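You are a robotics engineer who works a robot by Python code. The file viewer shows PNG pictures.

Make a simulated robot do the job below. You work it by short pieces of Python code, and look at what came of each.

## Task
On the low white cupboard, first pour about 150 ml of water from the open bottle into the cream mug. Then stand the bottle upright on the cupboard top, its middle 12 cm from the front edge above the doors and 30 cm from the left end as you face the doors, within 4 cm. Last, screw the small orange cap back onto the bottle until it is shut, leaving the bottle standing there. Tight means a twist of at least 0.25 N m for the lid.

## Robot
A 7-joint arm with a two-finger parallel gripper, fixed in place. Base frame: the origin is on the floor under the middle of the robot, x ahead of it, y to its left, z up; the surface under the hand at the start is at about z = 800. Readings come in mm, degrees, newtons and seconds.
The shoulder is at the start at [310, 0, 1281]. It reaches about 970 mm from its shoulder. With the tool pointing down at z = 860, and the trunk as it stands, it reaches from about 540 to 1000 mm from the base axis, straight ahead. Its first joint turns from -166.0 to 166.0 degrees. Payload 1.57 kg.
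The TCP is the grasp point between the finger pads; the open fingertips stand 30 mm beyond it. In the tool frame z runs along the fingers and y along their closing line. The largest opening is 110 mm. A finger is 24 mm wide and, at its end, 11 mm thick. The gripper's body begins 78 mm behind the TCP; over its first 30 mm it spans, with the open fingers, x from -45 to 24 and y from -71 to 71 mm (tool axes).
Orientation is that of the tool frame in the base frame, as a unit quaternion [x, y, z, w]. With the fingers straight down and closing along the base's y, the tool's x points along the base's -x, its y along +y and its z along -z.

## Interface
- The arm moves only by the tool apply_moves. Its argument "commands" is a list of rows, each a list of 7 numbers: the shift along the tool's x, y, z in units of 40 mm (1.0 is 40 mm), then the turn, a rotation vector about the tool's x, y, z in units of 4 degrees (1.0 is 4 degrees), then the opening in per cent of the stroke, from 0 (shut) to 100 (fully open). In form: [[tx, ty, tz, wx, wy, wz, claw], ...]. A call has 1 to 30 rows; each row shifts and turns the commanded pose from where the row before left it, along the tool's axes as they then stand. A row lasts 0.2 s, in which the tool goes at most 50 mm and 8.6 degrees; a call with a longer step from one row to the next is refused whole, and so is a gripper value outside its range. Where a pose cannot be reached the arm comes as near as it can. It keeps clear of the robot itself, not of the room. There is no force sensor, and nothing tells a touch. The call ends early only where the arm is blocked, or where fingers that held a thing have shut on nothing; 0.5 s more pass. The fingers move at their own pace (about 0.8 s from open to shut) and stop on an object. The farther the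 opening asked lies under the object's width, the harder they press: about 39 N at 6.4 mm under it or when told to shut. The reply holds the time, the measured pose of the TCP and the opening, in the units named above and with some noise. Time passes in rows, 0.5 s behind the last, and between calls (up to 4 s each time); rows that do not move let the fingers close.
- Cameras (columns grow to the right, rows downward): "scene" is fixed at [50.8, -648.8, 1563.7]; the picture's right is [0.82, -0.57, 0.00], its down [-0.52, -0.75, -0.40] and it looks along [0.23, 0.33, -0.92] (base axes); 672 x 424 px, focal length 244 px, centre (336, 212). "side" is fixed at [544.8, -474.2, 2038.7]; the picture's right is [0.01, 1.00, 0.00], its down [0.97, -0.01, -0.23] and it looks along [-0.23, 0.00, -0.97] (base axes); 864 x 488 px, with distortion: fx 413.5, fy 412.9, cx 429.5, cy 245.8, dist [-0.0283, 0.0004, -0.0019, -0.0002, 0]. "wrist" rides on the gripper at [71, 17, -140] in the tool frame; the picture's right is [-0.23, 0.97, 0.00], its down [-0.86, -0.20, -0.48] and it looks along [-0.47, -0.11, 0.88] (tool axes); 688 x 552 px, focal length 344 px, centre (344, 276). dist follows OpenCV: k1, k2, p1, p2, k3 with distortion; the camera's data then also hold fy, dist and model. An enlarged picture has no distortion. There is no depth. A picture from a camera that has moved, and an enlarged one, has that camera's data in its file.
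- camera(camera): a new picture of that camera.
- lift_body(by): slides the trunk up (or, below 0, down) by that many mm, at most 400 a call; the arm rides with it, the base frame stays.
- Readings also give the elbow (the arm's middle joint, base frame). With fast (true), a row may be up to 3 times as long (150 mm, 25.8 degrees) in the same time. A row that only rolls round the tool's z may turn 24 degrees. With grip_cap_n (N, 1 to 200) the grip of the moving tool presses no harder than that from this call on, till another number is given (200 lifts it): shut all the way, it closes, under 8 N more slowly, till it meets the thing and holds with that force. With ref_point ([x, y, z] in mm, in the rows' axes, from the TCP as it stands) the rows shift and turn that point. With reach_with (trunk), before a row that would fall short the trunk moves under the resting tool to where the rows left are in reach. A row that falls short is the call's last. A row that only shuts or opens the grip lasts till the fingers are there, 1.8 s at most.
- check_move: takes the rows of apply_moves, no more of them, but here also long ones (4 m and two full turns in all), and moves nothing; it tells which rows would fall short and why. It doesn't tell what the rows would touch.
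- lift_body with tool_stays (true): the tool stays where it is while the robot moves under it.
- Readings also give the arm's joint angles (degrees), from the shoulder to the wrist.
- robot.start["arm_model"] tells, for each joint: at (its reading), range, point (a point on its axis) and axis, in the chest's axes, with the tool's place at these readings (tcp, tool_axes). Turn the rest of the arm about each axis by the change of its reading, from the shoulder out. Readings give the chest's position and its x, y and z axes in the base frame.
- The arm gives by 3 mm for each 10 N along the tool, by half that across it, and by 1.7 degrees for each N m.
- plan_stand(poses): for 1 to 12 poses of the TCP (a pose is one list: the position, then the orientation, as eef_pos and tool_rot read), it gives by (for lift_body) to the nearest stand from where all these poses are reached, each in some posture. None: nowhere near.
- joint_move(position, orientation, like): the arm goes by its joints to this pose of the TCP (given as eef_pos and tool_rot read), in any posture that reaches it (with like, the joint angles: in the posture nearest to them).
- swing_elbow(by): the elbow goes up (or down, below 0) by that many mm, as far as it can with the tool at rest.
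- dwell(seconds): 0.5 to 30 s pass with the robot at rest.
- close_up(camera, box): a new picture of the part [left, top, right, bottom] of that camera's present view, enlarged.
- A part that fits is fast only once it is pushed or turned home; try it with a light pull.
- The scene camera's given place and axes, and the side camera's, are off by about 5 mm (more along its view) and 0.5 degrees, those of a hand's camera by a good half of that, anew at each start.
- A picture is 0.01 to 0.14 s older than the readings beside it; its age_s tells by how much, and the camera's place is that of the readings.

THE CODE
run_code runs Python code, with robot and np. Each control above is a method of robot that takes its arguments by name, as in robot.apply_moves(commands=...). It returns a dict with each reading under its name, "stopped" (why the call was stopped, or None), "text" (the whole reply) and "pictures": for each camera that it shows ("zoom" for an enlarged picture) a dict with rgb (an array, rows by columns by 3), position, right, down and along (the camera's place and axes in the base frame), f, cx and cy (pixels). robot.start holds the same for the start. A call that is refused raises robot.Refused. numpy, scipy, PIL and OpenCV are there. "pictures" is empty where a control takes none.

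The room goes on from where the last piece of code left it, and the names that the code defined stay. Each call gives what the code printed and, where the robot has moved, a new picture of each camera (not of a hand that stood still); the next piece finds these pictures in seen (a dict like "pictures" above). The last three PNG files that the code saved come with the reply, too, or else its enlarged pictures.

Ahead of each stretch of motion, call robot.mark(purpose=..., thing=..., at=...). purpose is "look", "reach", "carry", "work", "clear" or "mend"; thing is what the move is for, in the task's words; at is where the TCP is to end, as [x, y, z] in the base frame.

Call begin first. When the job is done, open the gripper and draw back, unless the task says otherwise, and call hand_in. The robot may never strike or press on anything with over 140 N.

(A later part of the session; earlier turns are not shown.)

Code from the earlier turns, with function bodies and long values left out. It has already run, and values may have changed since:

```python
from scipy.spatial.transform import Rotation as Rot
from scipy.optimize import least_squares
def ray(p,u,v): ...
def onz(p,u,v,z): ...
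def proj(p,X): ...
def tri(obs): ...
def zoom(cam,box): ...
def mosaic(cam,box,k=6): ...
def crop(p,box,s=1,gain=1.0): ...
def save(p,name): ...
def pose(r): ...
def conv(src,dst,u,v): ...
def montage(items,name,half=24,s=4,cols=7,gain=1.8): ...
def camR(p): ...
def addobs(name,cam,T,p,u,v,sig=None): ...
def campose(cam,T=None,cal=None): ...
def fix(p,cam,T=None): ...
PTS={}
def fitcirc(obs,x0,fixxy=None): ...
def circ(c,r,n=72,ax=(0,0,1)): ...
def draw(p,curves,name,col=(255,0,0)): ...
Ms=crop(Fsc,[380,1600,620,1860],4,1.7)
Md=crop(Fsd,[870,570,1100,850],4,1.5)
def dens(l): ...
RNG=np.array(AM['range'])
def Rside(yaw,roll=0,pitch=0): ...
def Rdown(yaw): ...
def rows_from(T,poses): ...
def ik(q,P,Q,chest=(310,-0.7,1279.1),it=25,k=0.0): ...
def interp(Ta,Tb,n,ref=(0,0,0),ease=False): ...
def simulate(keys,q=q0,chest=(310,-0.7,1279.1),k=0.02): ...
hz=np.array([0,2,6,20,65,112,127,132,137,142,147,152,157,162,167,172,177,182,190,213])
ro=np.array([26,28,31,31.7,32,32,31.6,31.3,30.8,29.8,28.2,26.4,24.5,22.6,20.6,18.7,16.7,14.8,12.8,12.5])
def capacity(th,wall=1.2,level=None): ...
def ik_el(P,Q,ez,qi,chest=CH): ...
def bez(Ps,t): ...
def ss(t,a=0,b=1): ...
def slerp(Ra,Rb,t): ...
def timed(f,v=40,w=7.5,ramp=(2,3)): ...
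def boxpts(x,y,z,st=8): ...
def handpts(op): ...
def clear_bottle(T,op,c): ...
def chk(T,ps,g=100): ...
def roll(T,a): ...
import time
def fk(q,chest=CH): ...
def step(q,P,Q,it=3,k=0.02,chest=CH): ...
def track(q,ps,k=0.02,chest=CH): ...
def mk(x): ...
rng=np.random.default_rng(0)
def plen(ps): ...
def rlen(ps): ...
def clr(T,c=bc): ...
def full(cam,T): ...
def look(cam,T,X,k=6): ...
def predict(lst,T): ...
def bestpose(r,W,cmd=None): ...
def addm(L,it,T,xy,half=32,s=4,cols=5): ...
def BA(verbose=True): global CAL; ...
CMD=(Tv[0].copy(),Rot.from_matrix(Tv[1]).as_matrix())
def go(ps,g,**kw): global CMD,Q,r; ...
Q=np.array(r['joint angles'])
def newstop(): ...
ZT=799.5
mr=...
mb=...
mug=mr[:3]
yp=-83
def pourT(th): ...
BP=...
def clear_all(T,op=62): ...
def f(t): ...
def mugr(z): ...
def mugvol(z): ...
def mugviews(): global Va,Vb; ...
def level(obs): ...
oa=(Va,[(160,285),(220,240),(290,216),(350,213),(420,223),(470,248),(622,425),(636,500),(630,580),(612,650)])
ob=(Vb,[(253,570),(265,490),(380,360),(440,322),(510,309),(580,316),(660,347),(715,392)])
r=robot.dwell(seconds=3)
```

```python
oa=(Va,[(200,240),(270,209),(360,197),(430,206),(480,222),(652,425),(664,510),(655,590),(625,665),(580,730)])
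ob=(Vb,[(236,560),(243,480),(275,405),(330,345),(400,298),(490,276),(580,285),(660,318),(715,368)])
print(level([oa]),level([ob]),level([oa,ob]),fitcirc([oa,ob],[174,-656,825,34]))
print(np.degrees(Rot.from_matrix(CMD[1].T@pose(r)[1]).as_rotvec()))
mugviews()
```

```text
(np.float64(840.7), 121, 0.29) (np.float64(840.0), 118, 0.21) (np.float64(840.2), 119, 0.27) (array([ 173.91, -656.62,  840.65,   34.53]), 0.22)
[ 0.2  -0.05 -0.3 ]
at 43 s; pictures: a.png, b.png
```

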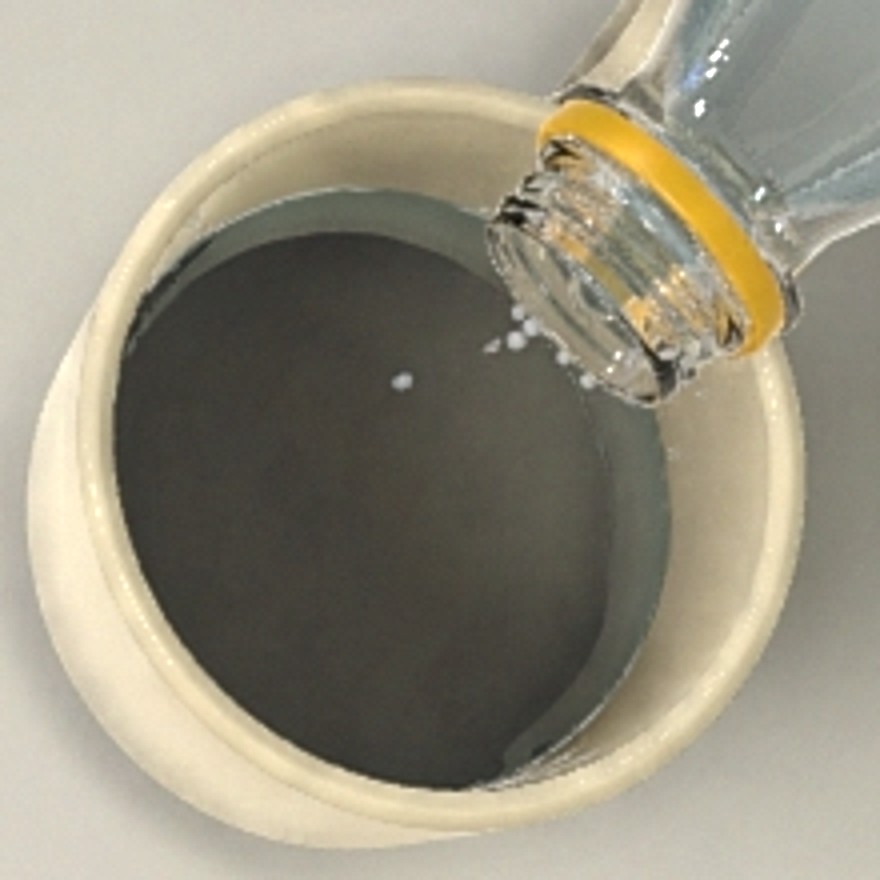

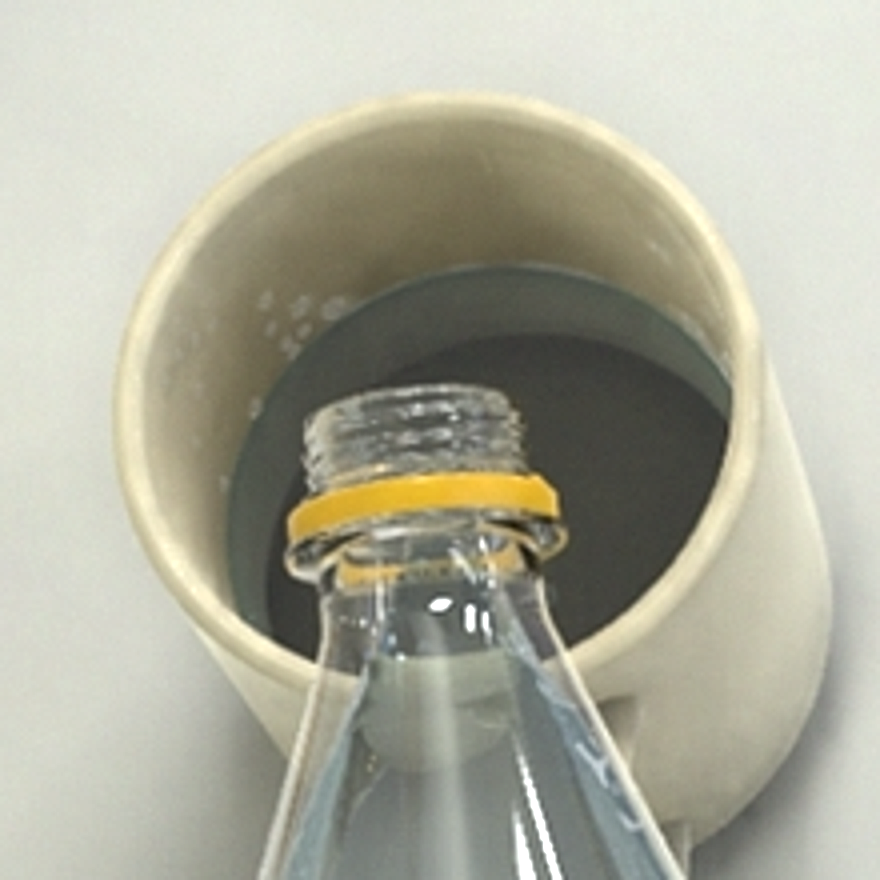

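```python
oa=(Va,[(200,232),(270,200),(360,188),(430,196),(480,213),(660,425),(671,510),(661,590),(630,665),(580,730)])
ob=(Vb,[(226,560),(231,480),(262,400),(330,323),(400,283),(490,263),(580,274),(660,309),(715,360)])
print(level([oa]),level([ob]),level([oa,ob]),fitcirc([oa,ob],[174,-656,825,34]))
ed=PTS['seamB']-PTS['seamF'];ed[2]=0;ed/=np.linalg.norm(ed);ea=np.array([ed[1],-ed[0],0]);print(ea,ed,(PTS['doorFL']-PTS['topFL'])@ed)
TG=PTS['topFL']+295*ea+114*ed;Gt=np.array([*TG[:2],888.]);print(TG,np.linalg.norm((TG-PTS['cap'])[:2]))
```

```text
(np.float64(845.4), 139, 0.17) (np.float64(845.3), 138, 0.24) (np.float64(845.3), 139, 0.21) (array([ 173.89, -656.5 ,  845.66,   34.67]), 0.19)
[-0.71 -0.71  0.  ] [ 0.71 -0.71  0.  ] -20.104938828518378
[ 391.31 -457.94  799.28] 103.34261605627633
at 43 s; pictures: none, as the robot has not moved
```

```python
go([pourT(85.8),pourT(86.05)],0)
r=robot.dwell(seconds=3.5)
mugviews()
```

```text
t 45.7 stopped None pos [ 310.4 -638.8  919.6] err [-1.05 -1.11 -0.98] rot err [ 0.08 -0.06 -0.04] open 60.4 q [ 37.7  57.2 118.9  96.9  46.7 -68.7 154.7] elbow [537.6, -217.5, 1056.3] chest [309.9, -0.2, 1279.3]
at 52 s; pictures: scene, wrist, side, a.png, b.png
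```

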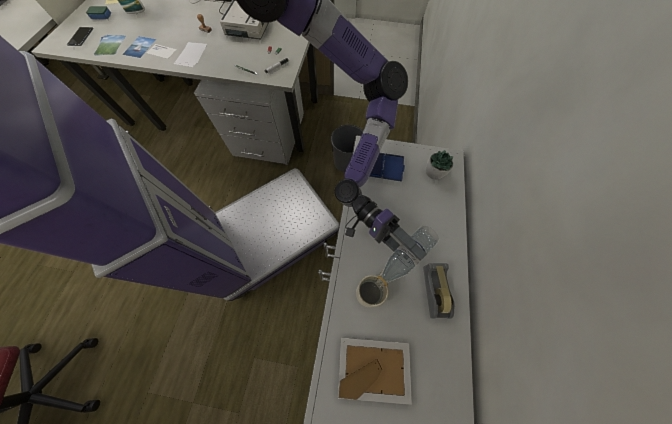

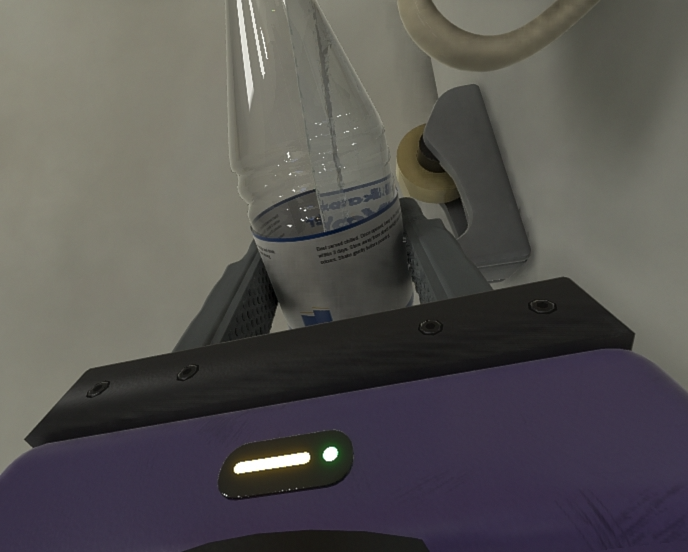

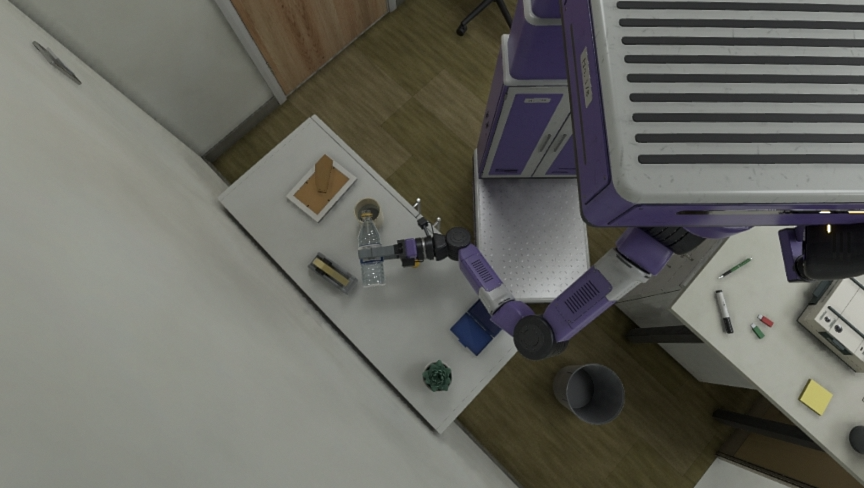

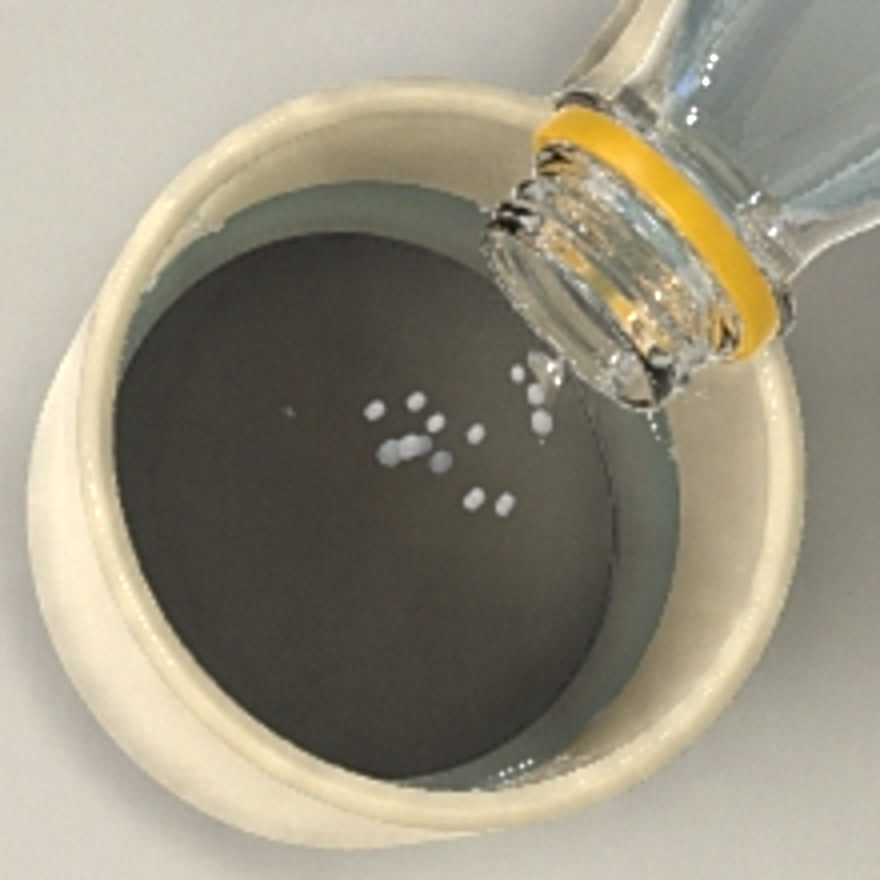

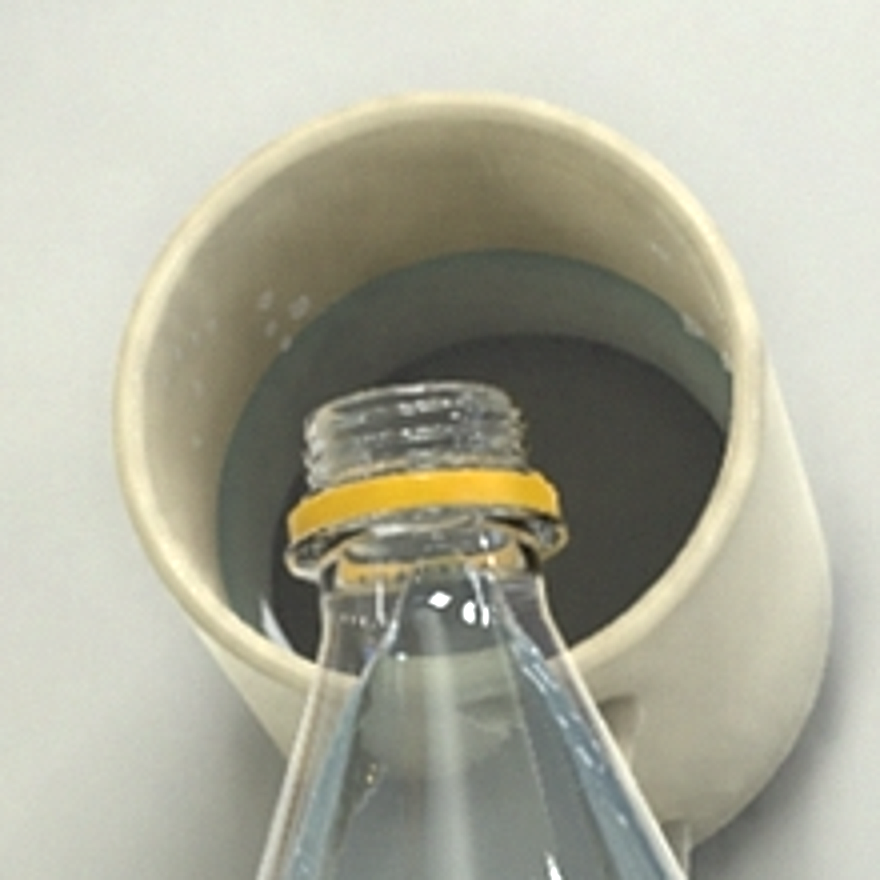

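```python
oa=(Va,[(270,199),(360,180),(430,188),(480,205),(670,425),(680,510),(671,590),(638,665),(590,730)])
ob=(Vb,[(218,560),(222,480),(252,390),(330,307),(400,268),(490,250),(580,261),(660,298),(718,352)])
print(level([oa]),level([ob]),level([oa,ob]))
cap=np.array([311.3,-523.4,799.4])
HP2=lambda op:np.vstack([boxpts((-12,12),(op/2,op/2+16),(-78,30),12),boxpts((-12,12),(-op/2-16,-op/2),(-78,30),12),boxpts((-24,24),(-max(57,op/2+16),max(57,op/2+16)),(-125,-78),16),boxpts((-48,-24),(-20,20),(-135,-90),16),boxpts((55,100),(0,45),(-165,-120),16)])
HPS={o:HP2(o) for o in range(50,111,10)}
def clr2(T,op,c):
    X=HPS[op]@T[1].T+T[0];h=X[:,2]-ZT;d=np.linalg.norm(X[:,:2]-c[:2],axis=1)-np.maximum(np.interp(h,hz,ro),17)
    return float(np.where(h>216,np.hypot(np.maximum(d,0),h-216),d).min())
print([(y,round(clr2((cap+[0,0,32],Rdown(y)),50,TG))) for y in range(-220,-70,10)])
def mk2(x,yt,yc,A0):
    d=Rside(yt)[:,2];E=cap+[0,0,75]
    def f(t):
        s=ss(t,0.08,1)*0.5+0.5*np.clip((t-0.08)/0.92,0,1)
        R=Rside(yt+(yc-yt)*s+x[6]*4*s*(1-s),0,90*s+x[7]*4*s*(1-s))@Rot.from_euler('z',x[8]*4*s*(1-s),degrees=True).as_matrix()
        return bez([A0,A0-x[0]*d+[0,0,x[1]],E+x[2:5],E],t),R
    return f
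for yt in(-85,-100,-110):
    qa=track(Q,interp(CMD,(Gt,Rside(yt)),25),k=0)[-1];res=[];t0=time.time()
    while time.time()-t0<9:
        x=rng.uniform([110,0,-80,60,0,0,-25,-20,-20],[200,80,30,200,80,1,25,20,20]);f=mk2(x,yt,-140,Gt);ts=np.linspace(0,1,26);ps=[f(t) for t in ts]
        cl=[clr2(T,110 if t<0.45 else 80 if t<0.6 else 50,TG) for T,t in zip(ps,ts)]
        if min(cl[:5])<15 or min(cl[5:])<20: continue
        qs=track(qa,ps,k=0)
        if qs[-1,5]<0: continue
        res.append((np.minimum(qs-RNG[:,0],RNG[:,1]-qs).min(),plen(ps),np.abs(np.diff(qs,axis=0)).sum(),np.abs(np.diff(qs,axis=0)).max(),x,qs[-1]))
    print(yt,qa.round(0),len(res))
    for z in sorted([z for z in res if z[0]>0],key=lambda z:z[1]+z[2])[:3]: print('  ',np.round(z[:4]),z[4].round(0),z[5].round(0))
```

```text
(np.float64(850.2), 157, 0.24) (np.float64(850.4), 158, 0.21) (np.float64(850.3), 158, 0.22)
[(-220, 13), (-210, 10), (-200, 11), (-190, 16), (-180, 24), (-170, 20), (-160, 20), (-150, 22), (-140, 24), (-130, 22), (-120, 20), (-110, 21), (-100, 23), (-90, 15), (-80, 10)]
-85 [ -6.  52. 142. 115.  72. -55.  69.] 0
-100 [ -9.  57. 140. 112.  87. -38.  51.] 0
-110 [ -6.  62. 139. 109. 103. -34.  31.] 0
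at 52 s; pictures: none, as the robot has not moved
```

```python
def mk2(x,yt,yc,A0):
    d=Rside(yt)[:,2];E=cap+[0,0,75]
    def f(t):
        s=np.clip((t-0.1)/0.9,0,1);s=0.5*s+0.5*ss(s)
        R=Rside(bez([yt,yt+x[6],yc+x[5],yc],s),0,bez([0,x[7],x[9],90],s))@Rot.from_euler('z',x[8]*4*s*(1-s),degrees=True).as_matrix()
        return bez([A0,A0-x[0]*d+[0,0,x[1]],E+x[2:5],E],t),R
    return f
RES={}
for yt in(-85,-100,-110):
    qa=track(Q,interp(CMD,(Gt,Rside(yt)),25),k=0)[-1];res=[];t0=time.time();n=0
    while time.time()-t0<15:
        x=rng.uniform([150,0,-80,60,0,-30,-50,0,-20,30],[260,80,40,200,80,30,10,60,20,90]);f=mk2(x,yt,-140,Gt);ts=np.linspace(0,1,26);ps=[];n+=1
        for t in ts:
            T=f(t);ps.append(T)
            if clr2(T,110 if t<0.45 else 80 if t<0.6 else 50,TG)<(13 if t<0.2 else 18): break
        else:
            qs=track(qa,ps,k=0)
            res.append((np.minimum(qs-RNG[:,0],RNG[:,1]-qs).min(),plen(ps),np.abs(np.diff(qs,axis=0)).sum(),np.abs(np.diff(qs,axis=0)).max(),x,qs[-1],qs.max(0)))
    RES[yt]=res;print(yt,qa.round(0),n,len(res),sum(z[5][5]>0 for z in res))
    for z in sorted([z for z in res if z[5][5]>0],key=lambda z:-z[0])[:4]+sorted([z for z in res if z[5][5]<0],key=lambda z:-z[0])[:1]: print('  ',np.round(z[:4]),z[4].round(0),z[5].round(0),z[6].round(0))
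```

```text
-85 [ -6.  52. 142. 115.  72. -55.  69.] 6696 48 28
   [-41. 352. 545.   9.] [226.  56. -75. 139.  57.  -6. -43.  21.   5.  83.] [ 95. 116. 188.  94. -17.  23.  64.] [ 95. 126. 188. 143.  76.  23.  79.]
   [-42. 344. 539.   8.] [210.  24. -71. 170.  21. -19. -43.  36.   8.  87.] [ 96. 116. 189.  94. -20.  24.  66.] [ 96. 124. 189. 141.  76.  24.  83.]
   [-42. 395. 561.   9.] [252.  44. -67. 197.  47.  -3. -46.  24.   4.  87.] [ 97. 116. 189.  94. -21.  24.  67.] [ 97. 126. 189. 145.  77.  24.  79.]
   [-43. 376. 580.   8.] [222.  76. -79. 179.  65. -28. -43.  60.  11.  70.] [ 97. 116. 190.  94. -23.  24.  68.] [ 97. 127. 190. 147.  75.  24.  91.]
   [ -5. 313. 549.  12.] [163.  74. -78. 150.  38.  10.   3.  39. -12.  86.] [ 50.  92. 118.  94. -90. -62. 177.] [ 50.  95. 150. 148.  73. -55. 177.]
-100 [ -9.  57. 140. 112.  87. -38.  51.] 5918 5 5
   [-38. 379. 547.   9.] [235.  47. -67. 183.  52.   0. -47.  55.  16.  88.] [ 94. 116. 185.  94. -12.  23.  60.] [ 94. 128. 185. 141.  91.  23.  79.]
   [-43. 391. 576.  10.] [246.  37. -78. 190.  30. -10. -31.  57.  13.  90.] [ 97. 116. 190.  94. -22.  24.  68.] [ 97. 126. 190. 143.  91.  24.  85.]
   [-43. 384. 600.  10.] [233.   1. -77. 192.  71. -28.   2.  24.   2.  89.] [ 97. 116. 190.  94. -24.  24.  69.] [ 97. 127. 190. 143.  92.  24.  83.]
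   [-51. 370. 647.  10.] [224.  12. -71. 186.  56.  -5.  -5.  37.   8.  90.] [102. 115. 198.  94. -38.  27.  80.] [102. 126. 198. 145.  91.  27.  94.]
-110 [ -6.  62. 139. 109. 103. -34.  31.] 6479 0 0
at 52 s; pictures: none, as the robot has not moved
```

```python
print([(y,round(clr2((cap+[0,0,32],Rdown(y)),50,TG))) for y in range(-110,130,10)])
best={}
for yt in(-85,-95):
    qa=track(Q,interp(CMD,(Gt,Rside(yt)),25),k=0)[-1]
    def cost(x,show=False):
        f=mk2(x,yt,-102,Gt);ts=np.linspace(0,1,26);ps=[f(t) for t in ts]
        cl=np.array([clr2(T,110 if t<0.35 else 80 if t<0.5 else 50,TG) for T,t in zip(ps,ts)]);qs=track(qa,ps,k=0)
        m=np.minimum(qs-RNG[:,0],RNG[:,1]-qs).min(0)
        if show: print(yt,x.round(0),plen(ps),rlen(ps),cl.round(0),m.round(0),qs[-1].round(0))
        return plen(ps)+2*rlen(ps)+0.3*np.abs(np.diff(qs,axis=0)).sum()+10*np.maximum(np.where(ts<0.15,21,26)-cl,0).sum()+30*np.maximum(2-m,0).sum()
    lo=np.array([120,0,-120,40,10,-30,-30,0,-15,30]);hi=np.array([280,80,40,220,80,30,30,60,15,90]);x=np.array([200,40,-90,170,40,0,0,20,0,70.]);c=cost(x);t0=time.time()
    while time.time()-t0<20:
        y=np.clip(x+rng.normal(size=10)*(hi-lo)*rng.choice([0.02,0.06,0.15])*(rng.random(10)<0.5),lo,hi);cy=cost(y)
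        if cy<c: x,c=y,cy
    best[yt]=x;print(cost(x,True))
```

```text
[(-110, 21), (-100, 23), (-90, 15), (-80, 10), (-70, 10), (-60, 14), (-50, 15), (-40, 13), (-30, 10), (-20, 11), (-10, 16), (0, 25), (10, 25), (20, 8), (30, -10), (40, -23), (50, -23), (60, -17), (70, -13), (80, -4), (90, 10), (100, 10), (110, 10), (120, 14)]
-85 [180.  14. -98.  91.  42. -20.  17.  60. -10.  90.] 296.7380381695583 99.7865122425545 [23. 22. 20. 21. 24. 27. 29. 31. 31. 29. 30. 28. 26. 32. 33. 34. 35. 34. 36. 35. 31. 28. 26. 26. 28. 31.] [120.  62.  -4.   2.  89.  15.  25.] [ 44.  62.  86.  94. -62. -96. 147.]
855.1823630787171
-95 [ 203.   21. -110.   87.   23.  -22.    8.   60.  -15.   90.] 317.912549302546 96.1859208500764 [23. 22. 21. 23. 26. 29. 31. 32. 32. 30. 30. 28. 26. 31. 32. 33. 33. 30. 33. 33. 30. 27. 26. 26. 28. 31.] [116.  36.  -3.   2.  79.  46.  33.] [ 48.  87. 112.  94. -85. -69. 139.]
815.6029812974374
at 52 s; pictures: none, as the robot has not moved
```

```python
yt=-95;Rt=Rside(yt);Gt=np.array([*TG[:2],887.3])
P4=[pourT(t) for t in(84.8,82,78,73.5,68)]
E=pourT(68)
def f(t):
    s=0.25*(1-(1-t)**2)+0.75*ss(t);a=min(1,t/0.8)
    return bez([E[0],E[0]+[20,50,15],Gt+[0,0,80],Gt+[0,0,3]],s),Rside(yp+(yt-yp)*s,68*bez([1,0.62,0,0],a))
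P4+=[f(t) for t in np.arange(1,19)/18]+[(Gt+[0,0,1.3],Rt),(Gt,Rt)]
cl=[clear_all(T) for T in P4];print(cl)
dcap=min(np.linalg.norm(np.vstack([BP,handpts(62)])@T[1].T+T[0]-(cap+[0,0,6]),axis=1).min()-17 for T in P4);print('cap clear',dcap)
g=mk2(best[-95],yt,-102,Gt)
c=chk(CMD,P4[2::3]+[P4[-1]]+[g(t) for t in np.linspace(0,1,15)[1:]]+[(cap+[0,0,32],Rdown(-102)),(cap+[0,0,270],Rdown(-102))]+[(Gt+[0,0,170],Rdown(y)) for y in(0,100,200)],0);print(c)
if c.startswith('every') and np.min(np.array(cl)[:,:3])>=12 and dcap>10:
    robot.mark(purpose='carry',thing='bottle to its place on the cupboard top',at=[float(x) for x in Gt])
    go(P4,0)
    za=look('scene',None,Gt+[0,0,20],5);draw(za,[circ([*TG[:2],ZT+5.5],30.8),circ([*TG[:2],1012],12.4)],'a.png')
```

```text
[[12, 20, 44, 59], [13, 19, 39, 52], [12, 17, 33, 42], [14, 16, 29, 34], [16, 16, 25, 25], [27, 22, 29, 24], [38, 31, 36, 25], [52, 36, 45, 27], [68, 44, 57, 28], [83, 55, 71, 29], [94, 69, 87, 31], [110, 85, 105, 34], [127, 103, 123, 37], [145, 120, 140, 39], [161, 137, 155, 40], [174, 150, 169, 39], [184, 160, 179, 36], [192, 167, 187, 30], [197, 171, 192, 24], [200, 172, 195, 16], [201, 172, 196, 10], [202, 172, 196, 5], [202, 172, 196, 3], [202, 172, 196, 2], [202, 172, 196, 0]]
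cap clear 15.8505530174875
would fall short: row 11, 12, 13 (row 11: joint 3 at its end (1 is at the shoulder); short by 12.0 mm and 2.0 degrees; another posture of the arm reaches the last pose; w
at 57 s; pictures: scene, wrist, side
```

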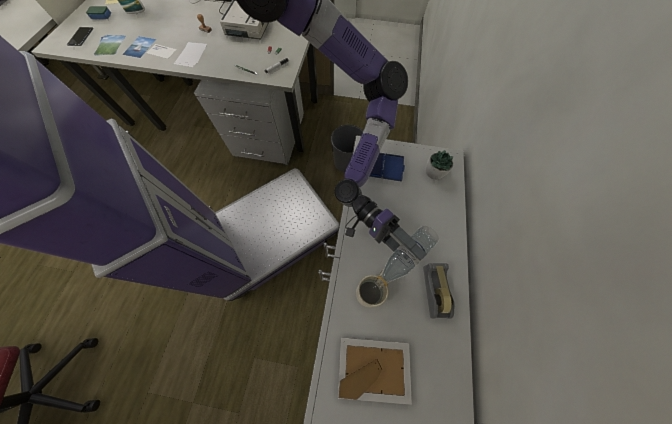

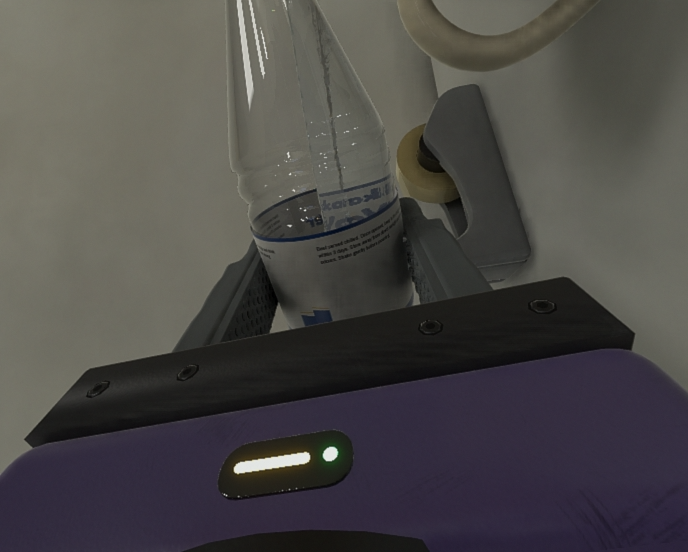

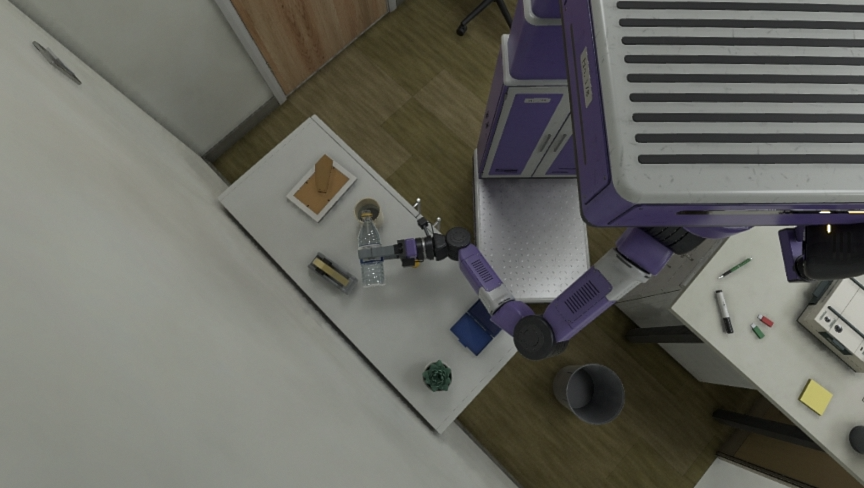

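```python
robot.mark(purpose='carry',thing='bottle to its place on the cupboard top',at=[float(x) for x in Gt])
go(P4,0)
za=look('scene',None,Gt+[0,0,20],5);draw(za,[circ([*TG[:2],ZT+5.5],30.8),circ([*TG[:2],1012],12.4)],'c.png');mugviews()
```

```text
t 63.7 stopped None pos [ 390.7 -457.8  886.7] err [-0.61  0.14 -0.6 ] rot err [ 0.02  0.06 -0.05] open 60.3 q [ -8.8  55.1 141.1 113.6  81.2 -42.7  58.1] elbow [608.1, 23.6, 1038.6] chest [311.1, -0.9, 1280.1]
at 64 s; pictures: scene, wrist, side, c.png, a.png, b.png
```

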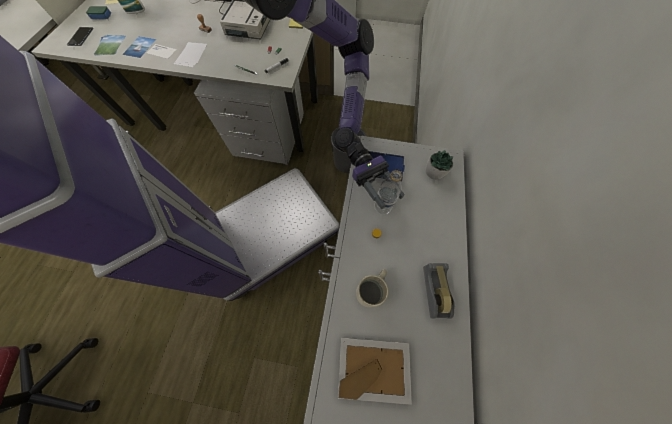

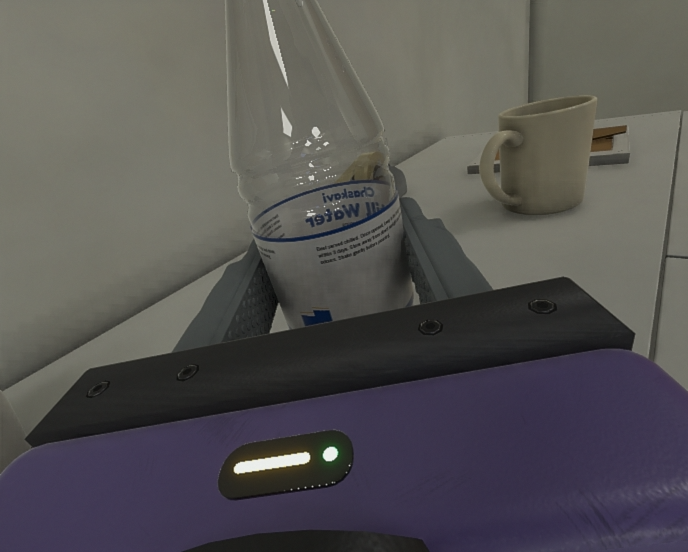

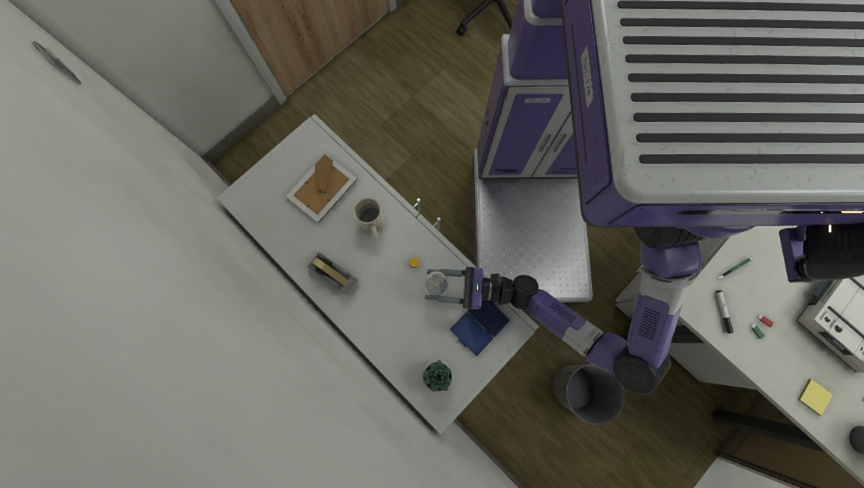

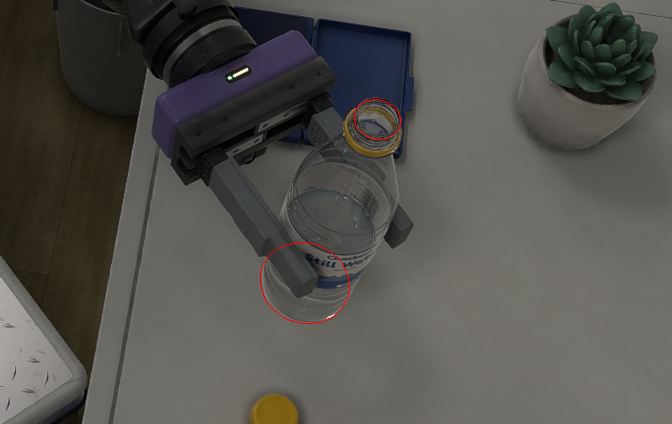

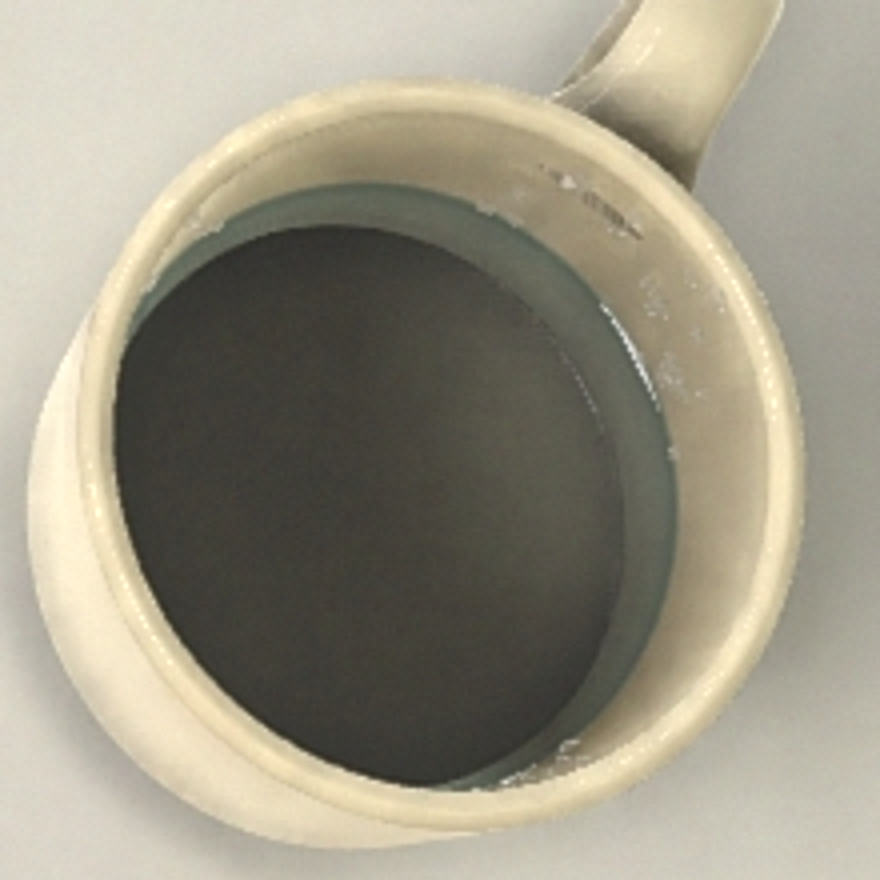

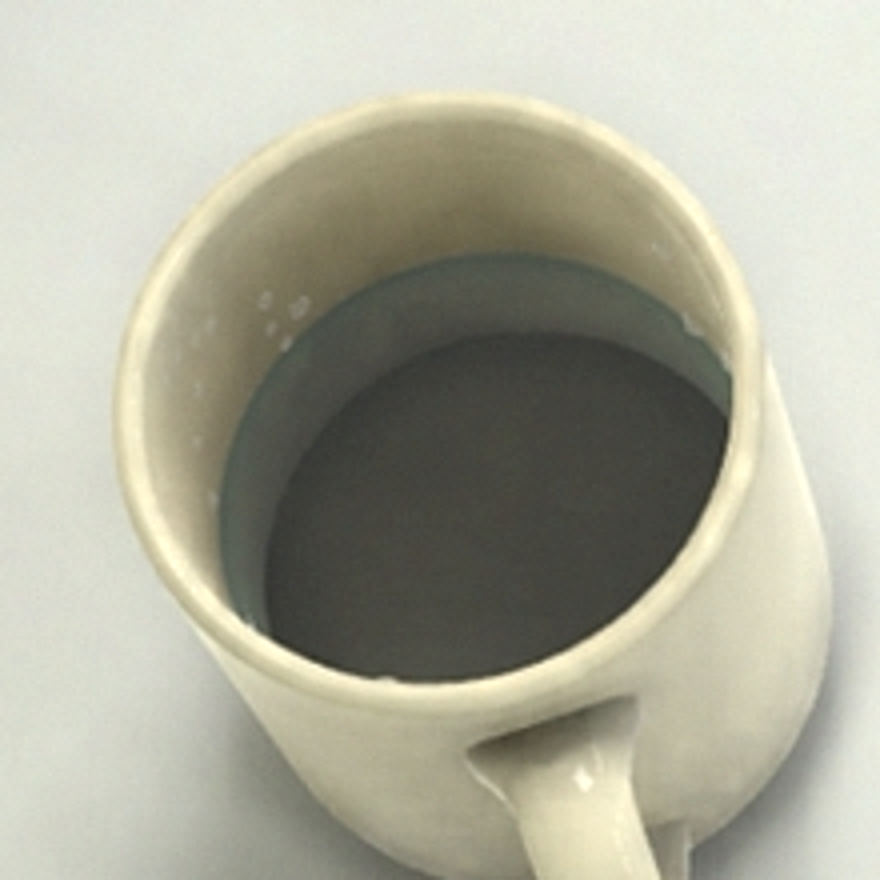

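```python
print(level([(Va,[(270,201),(360,182),(430,189),(540,240),(667,425),(677,510),(668,590),(636,665)]),(Vb,[(220,560),(224,480),(254,390),(330,309),(400,270),(490,252),(580,263),(660,300)])]))
TT3=newstop()
L3=[(c,n) for c in('scene','side') for n in('T_s1','T_s2','T_s3','T_s4','T_led')]+[('wrist',n) for n in('st1','st2')]
it3=predict(L3,TT3);montage(it3,'a.png',half=32,s=4,cols=5,gain=2.2)
YC=-104
def mk3(x):
    d=Rt[:,2];E=cap+[0,0,72]
    def f(t):
        R=Rside(bez([yt,yt+x[5],yt+x[6],YC+x[7],YC],t),0,bez([0,x[8],x[9],x[10],90],t))@Rot.from_euler('z',x[11]*4*t*(1-t),degrees=True).as_matrix()
        return bez([Gt,Gt-x[0]*d+[x[12],0,x[1]],E+x[2:5],E],t),R
    return f
def cost(x,show=False):
    f=mk3(x);ts=np.linspace(0,1,26);ps=[f(t) for t in ts]
    cl=np.array([clr2(T,110 if t<0.35 else 80 if t<0.5 else 50,TG) for T,t in zip(ps,ts)]);qs=track(Q,ps,k=0)
    m=np.minimum(qs-RNG[:,0],RNG[:,1]-qs).min(0)
    if show: print(x.round(0),plen(ps),rlen(ps),cl.round(0),m.round(1));print(qs[::2].round(0))
    return plen(ps)+2*rlen(ps)+0.3*np.abs(np.diff(qs,axis=0)).sum()+10*np.maximum(np.where(ts<0.15,20,25)-cl,0).sum()+60*np.maximum(2.5-m,0).sum()
lo=np.array([120,0,-130,40,10,-40,-40,-30,0,20,60,-20,-20]);hi=np.array([280,120,40,220,100,20,30,30,60,90,90,20,40])
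x=np.array([203,40,-110,87,30,-10,0,-10,40,70,90,0,0.]);c=cost(x);t0=time.time()
while time.time()-t0<40:
    y=np.clip(x+rng.normal(size=13)*(hi-lo)*rng.choice([0.02,0.06,0.15])*(rng.random(13)<0.4),lo,hi);cy=cost(y)
    if cy<c: x,c=y,cy
xb=x;print(cost(x,True))
P5=timed(mk3(xb),30,7.5,ramp=(2,3));print(len(P5),chk(CMD,P5+[(cap+[0,0,32],Rdown(YC)),(cap+[0,0,270],Rdown(YC))]+[(Gt+[0,0,170],Rdown(y)) for y in(0,100,190)]))
```

```text
(np.float64(849.4), 154, 0.22)
[ 189.    0. -102.   83.   28.   13.   -9.  -14.   60.   89.   90.  -12.  -12.] 299.71794103704644 99.51291460465447 [23. 21. 20. 22. 25. 29. 31. 33. 34. 32. 31. 28. 25. 30. 30. 27. 26. 29. 31. 30. 27. 25. 25. 26. 28. 32.] [116.8  37.6   5.2   4.7  80.6  44.6  30.9]
[[ -9.  55. 141. 114.  81. -43.  58.]
 [-10.  62. 142. 129.  44. -46.  84.]
 [ -3.  69. 138. 138.  18. -58.  91.]
 [  5.  74. 132. 142.  -4. -65.  93.]
 [ 13.  78. 125. 142. -24. -69.  93.]
 [ 20.  82. 120. 138. -40. -69.  96.]
 [ 27.  84. 116. 133. -53. -69. 100.]
 [ 33.  86. 114. 127. -63. -69. 106.]
 [ 38.  86. 113. 120. -70. -69. 112.]
 [ 42.  86. 112. 114. -75. -70. 119.]
 [ 45.  86. 111. 108. -79. -70. 126.]
 [ 47.  86. 111. 102. -81. -70. 133.]
 [ 47.  85. 110.  96. -83. -70. 138.]]
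643.747955580277
19 every row is in reach
at 64 s; pictures: scene, wrist, side, a.png
```

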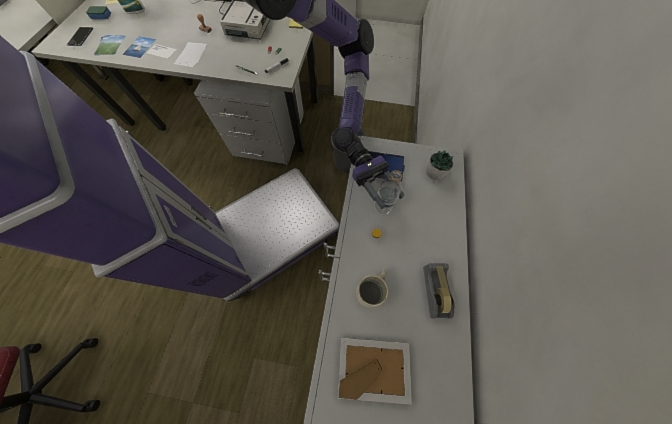

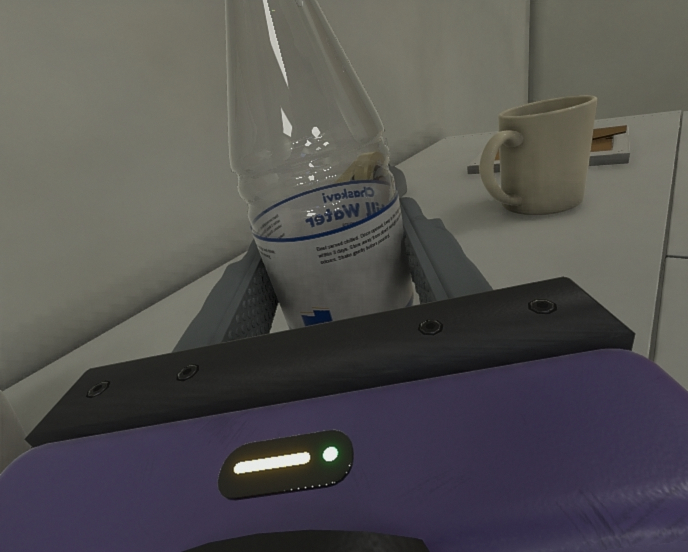

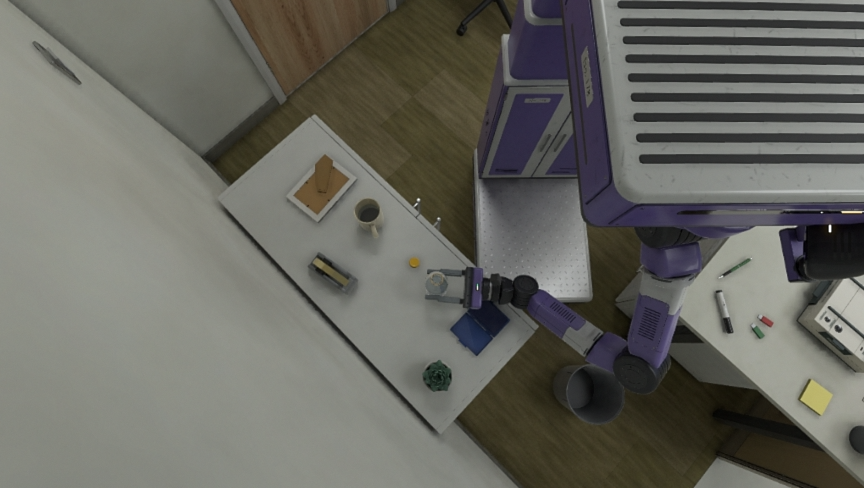

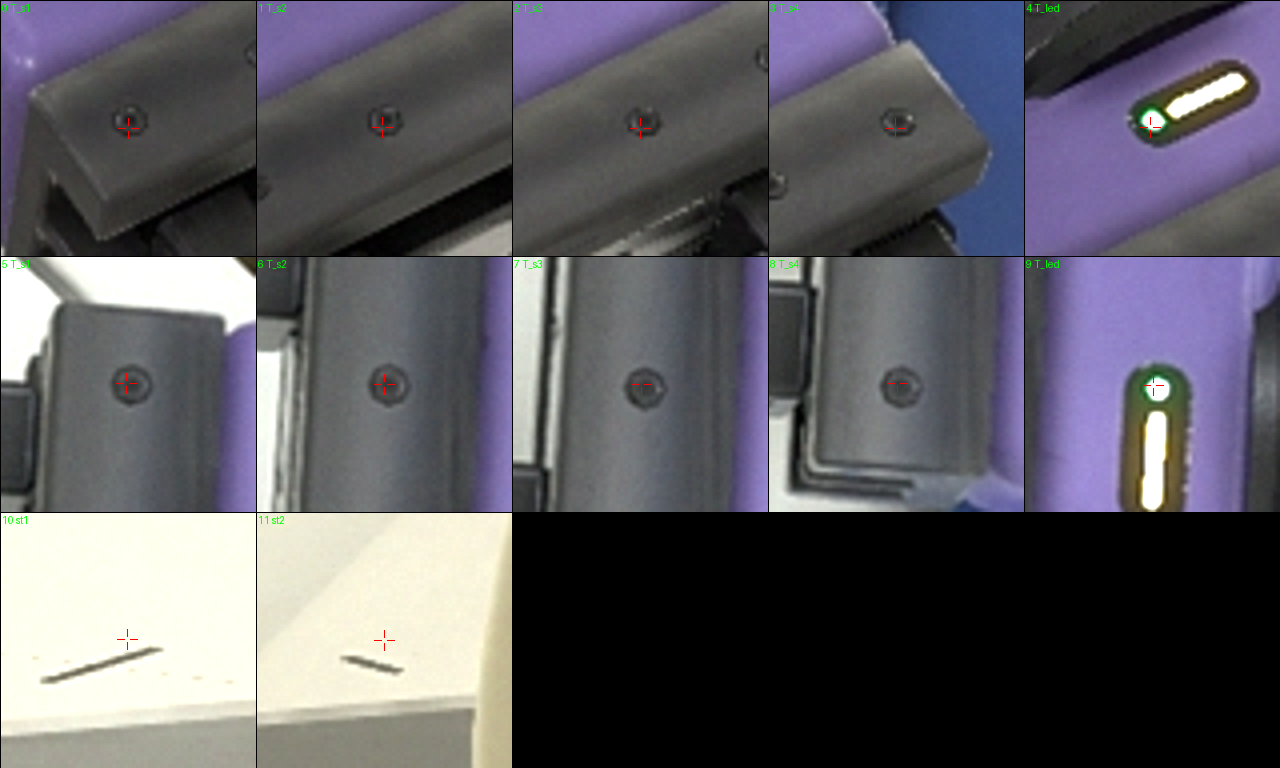

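```python
addm(L3,it3,TT3,[(130,121),(385,121),(643,122),(898,121),(1153,120),(131,385),(389,386),(645,388),(902,387),(1157,389),(101,665),(372,665)])
for i,T in enumerate(P5): print(i,T[0].round(0),[clear_bottle(T,o,TG)[0] for o in(110,80,50)],round(float(np.min(np.linalg.norm((handpts(110)@T[1].T+T[0])[:,:2]-mug[:2],axis=1))-40)))
```

```text
0 [ 391. -453.  887.] [23, 8, -7] 191
1 [ 391. -442.  887.] [22, 7, -8] 197
2 [ 390. -428.  887.] [20, 5, -10] 207
3 [ 388. -414.  888.] [21, 6, -8] 215
4 [ 385. -402.  888.] [22, 9, -2] 222
5 [ 380. -392.  888.] [26, 15, 6] 228
6 [ 374. -383.  888.] [29, 20, 15] 232
7 [ 366. -377.  889.] [32, 25, 22] 235
8 [ 356. -373.  889.] [34, 29, 29] 235
9 [ 345. -373.  889.] [33, 32, 32] 233
10 [ 331. -378.  890.] [30, 30, 32] 214
11 [ 315. -389.  890.] [20, 24, 32] 180
12 [ 298. -409.  889.] [8, 19, 28] 140
13 [ 285. -435.  887.] [7, 22, 29] 103
14 [ 281. -463.  884.] [9, 23, 28] 71
15 [ 286. -490.  880.] [15, 25, 25] 48
16 [ 297. -509.  876.] [23, 27, 27] 39
17 [ 306. -519.  873.] [29, 30, 30] 40
18 [ 311. -523.  871.] [32, 32, 32] 42
at 64 s; pictures: none, as the robot has not moved
```

```python
robot.mark(purpose='clear',thing='bottle',at=[float(x) for x in Gt])
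go([CMD],100)
assert r['opening']>105
robot.mark(purpose='reach',thing='small orange cap',at=[float(x) for x in cap+[0,0,32]])
go(P5,[100]*7+[85,62]+[45]*10)
```

```text
t 65.3 stopped None pos [ 390.7 -458.2  886.8] err [-0.61 -0.26 -0.5 ] rot err [-0.16  0.12 -0.11] open 110.0 q [ -8.7  55.  141.1 113.5  81.2 -42.7  58.1] elbow [608.1, 23.6, 1038.6] chest [311.0, -0.8, 1280.2]
t 70.0 stopped None pos [ 310.8 -522.2  871.3] err [-0.5  1.2 -0.1] rot err [-0.02 -0.16 -0.1 ] open 50.0 q [ 47.9  87.1 112.4  94.  -85.3 -68.  140.5] elbow [540.9, -306.1, 1245.0] chest [310.1, -1.3, 1279.2]
at 70 s; pictures: scene, wrist, side
```

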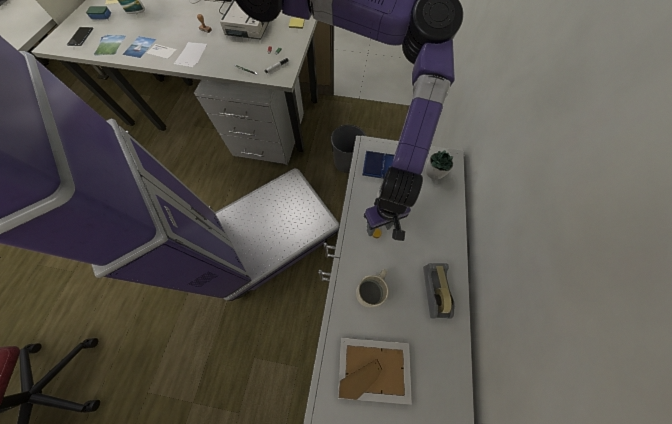

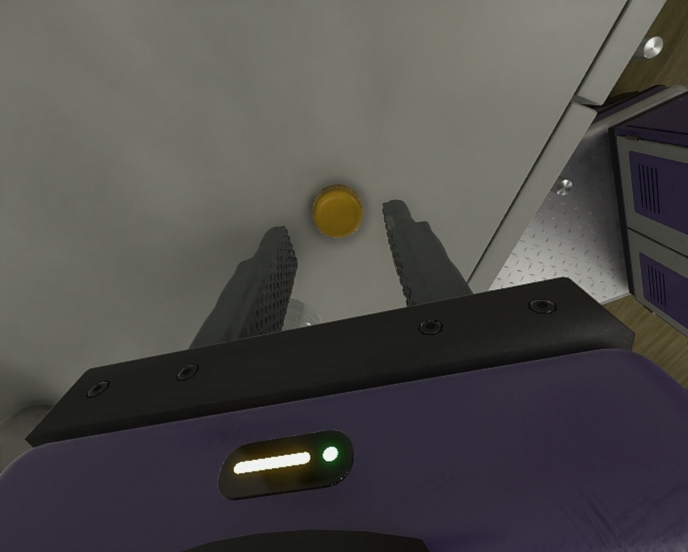

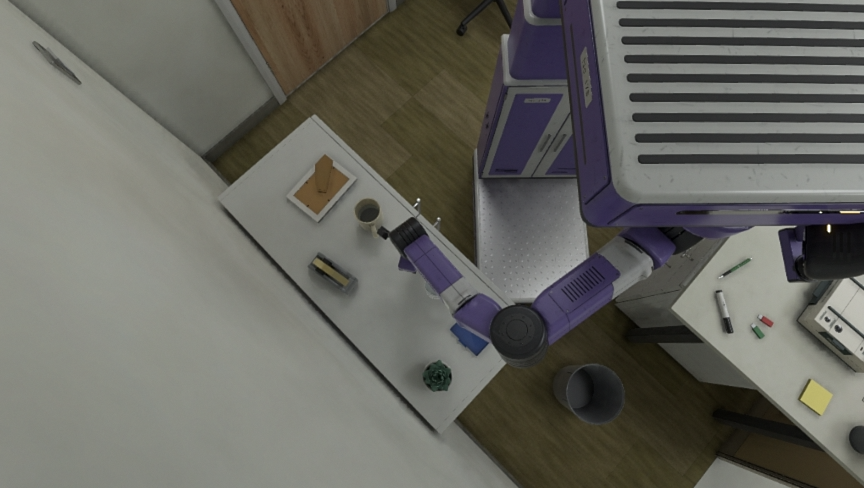

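```python
TT4=newstop()
L4=[('scene',n) for n in('T_s1','T_s2','T_s3','T_s4','T_led')]+[('wrist',n) for n in('h1','h2')]
it4=predict(L4,TT4);montage(it4,'a.png',half=32,s=4,cols=5,gain=2.2)
Zc4=look('wrist',TT4,cap+[0,0,8]);Zc4=crop(Zc4,[120,50,570,500],2,1.7);draw(Zc4,[circ(cap+[0,0,11.8],15.1),circ(cap+[0,0,.5],15.5)],'b.png')
save(crop(look('scene',TT4,cap+[20,10,70],5),[100,0,600,424],2,1.8),'c.png')
```

```text
at 70 s; pictures: a.png, b.png, c.png
```

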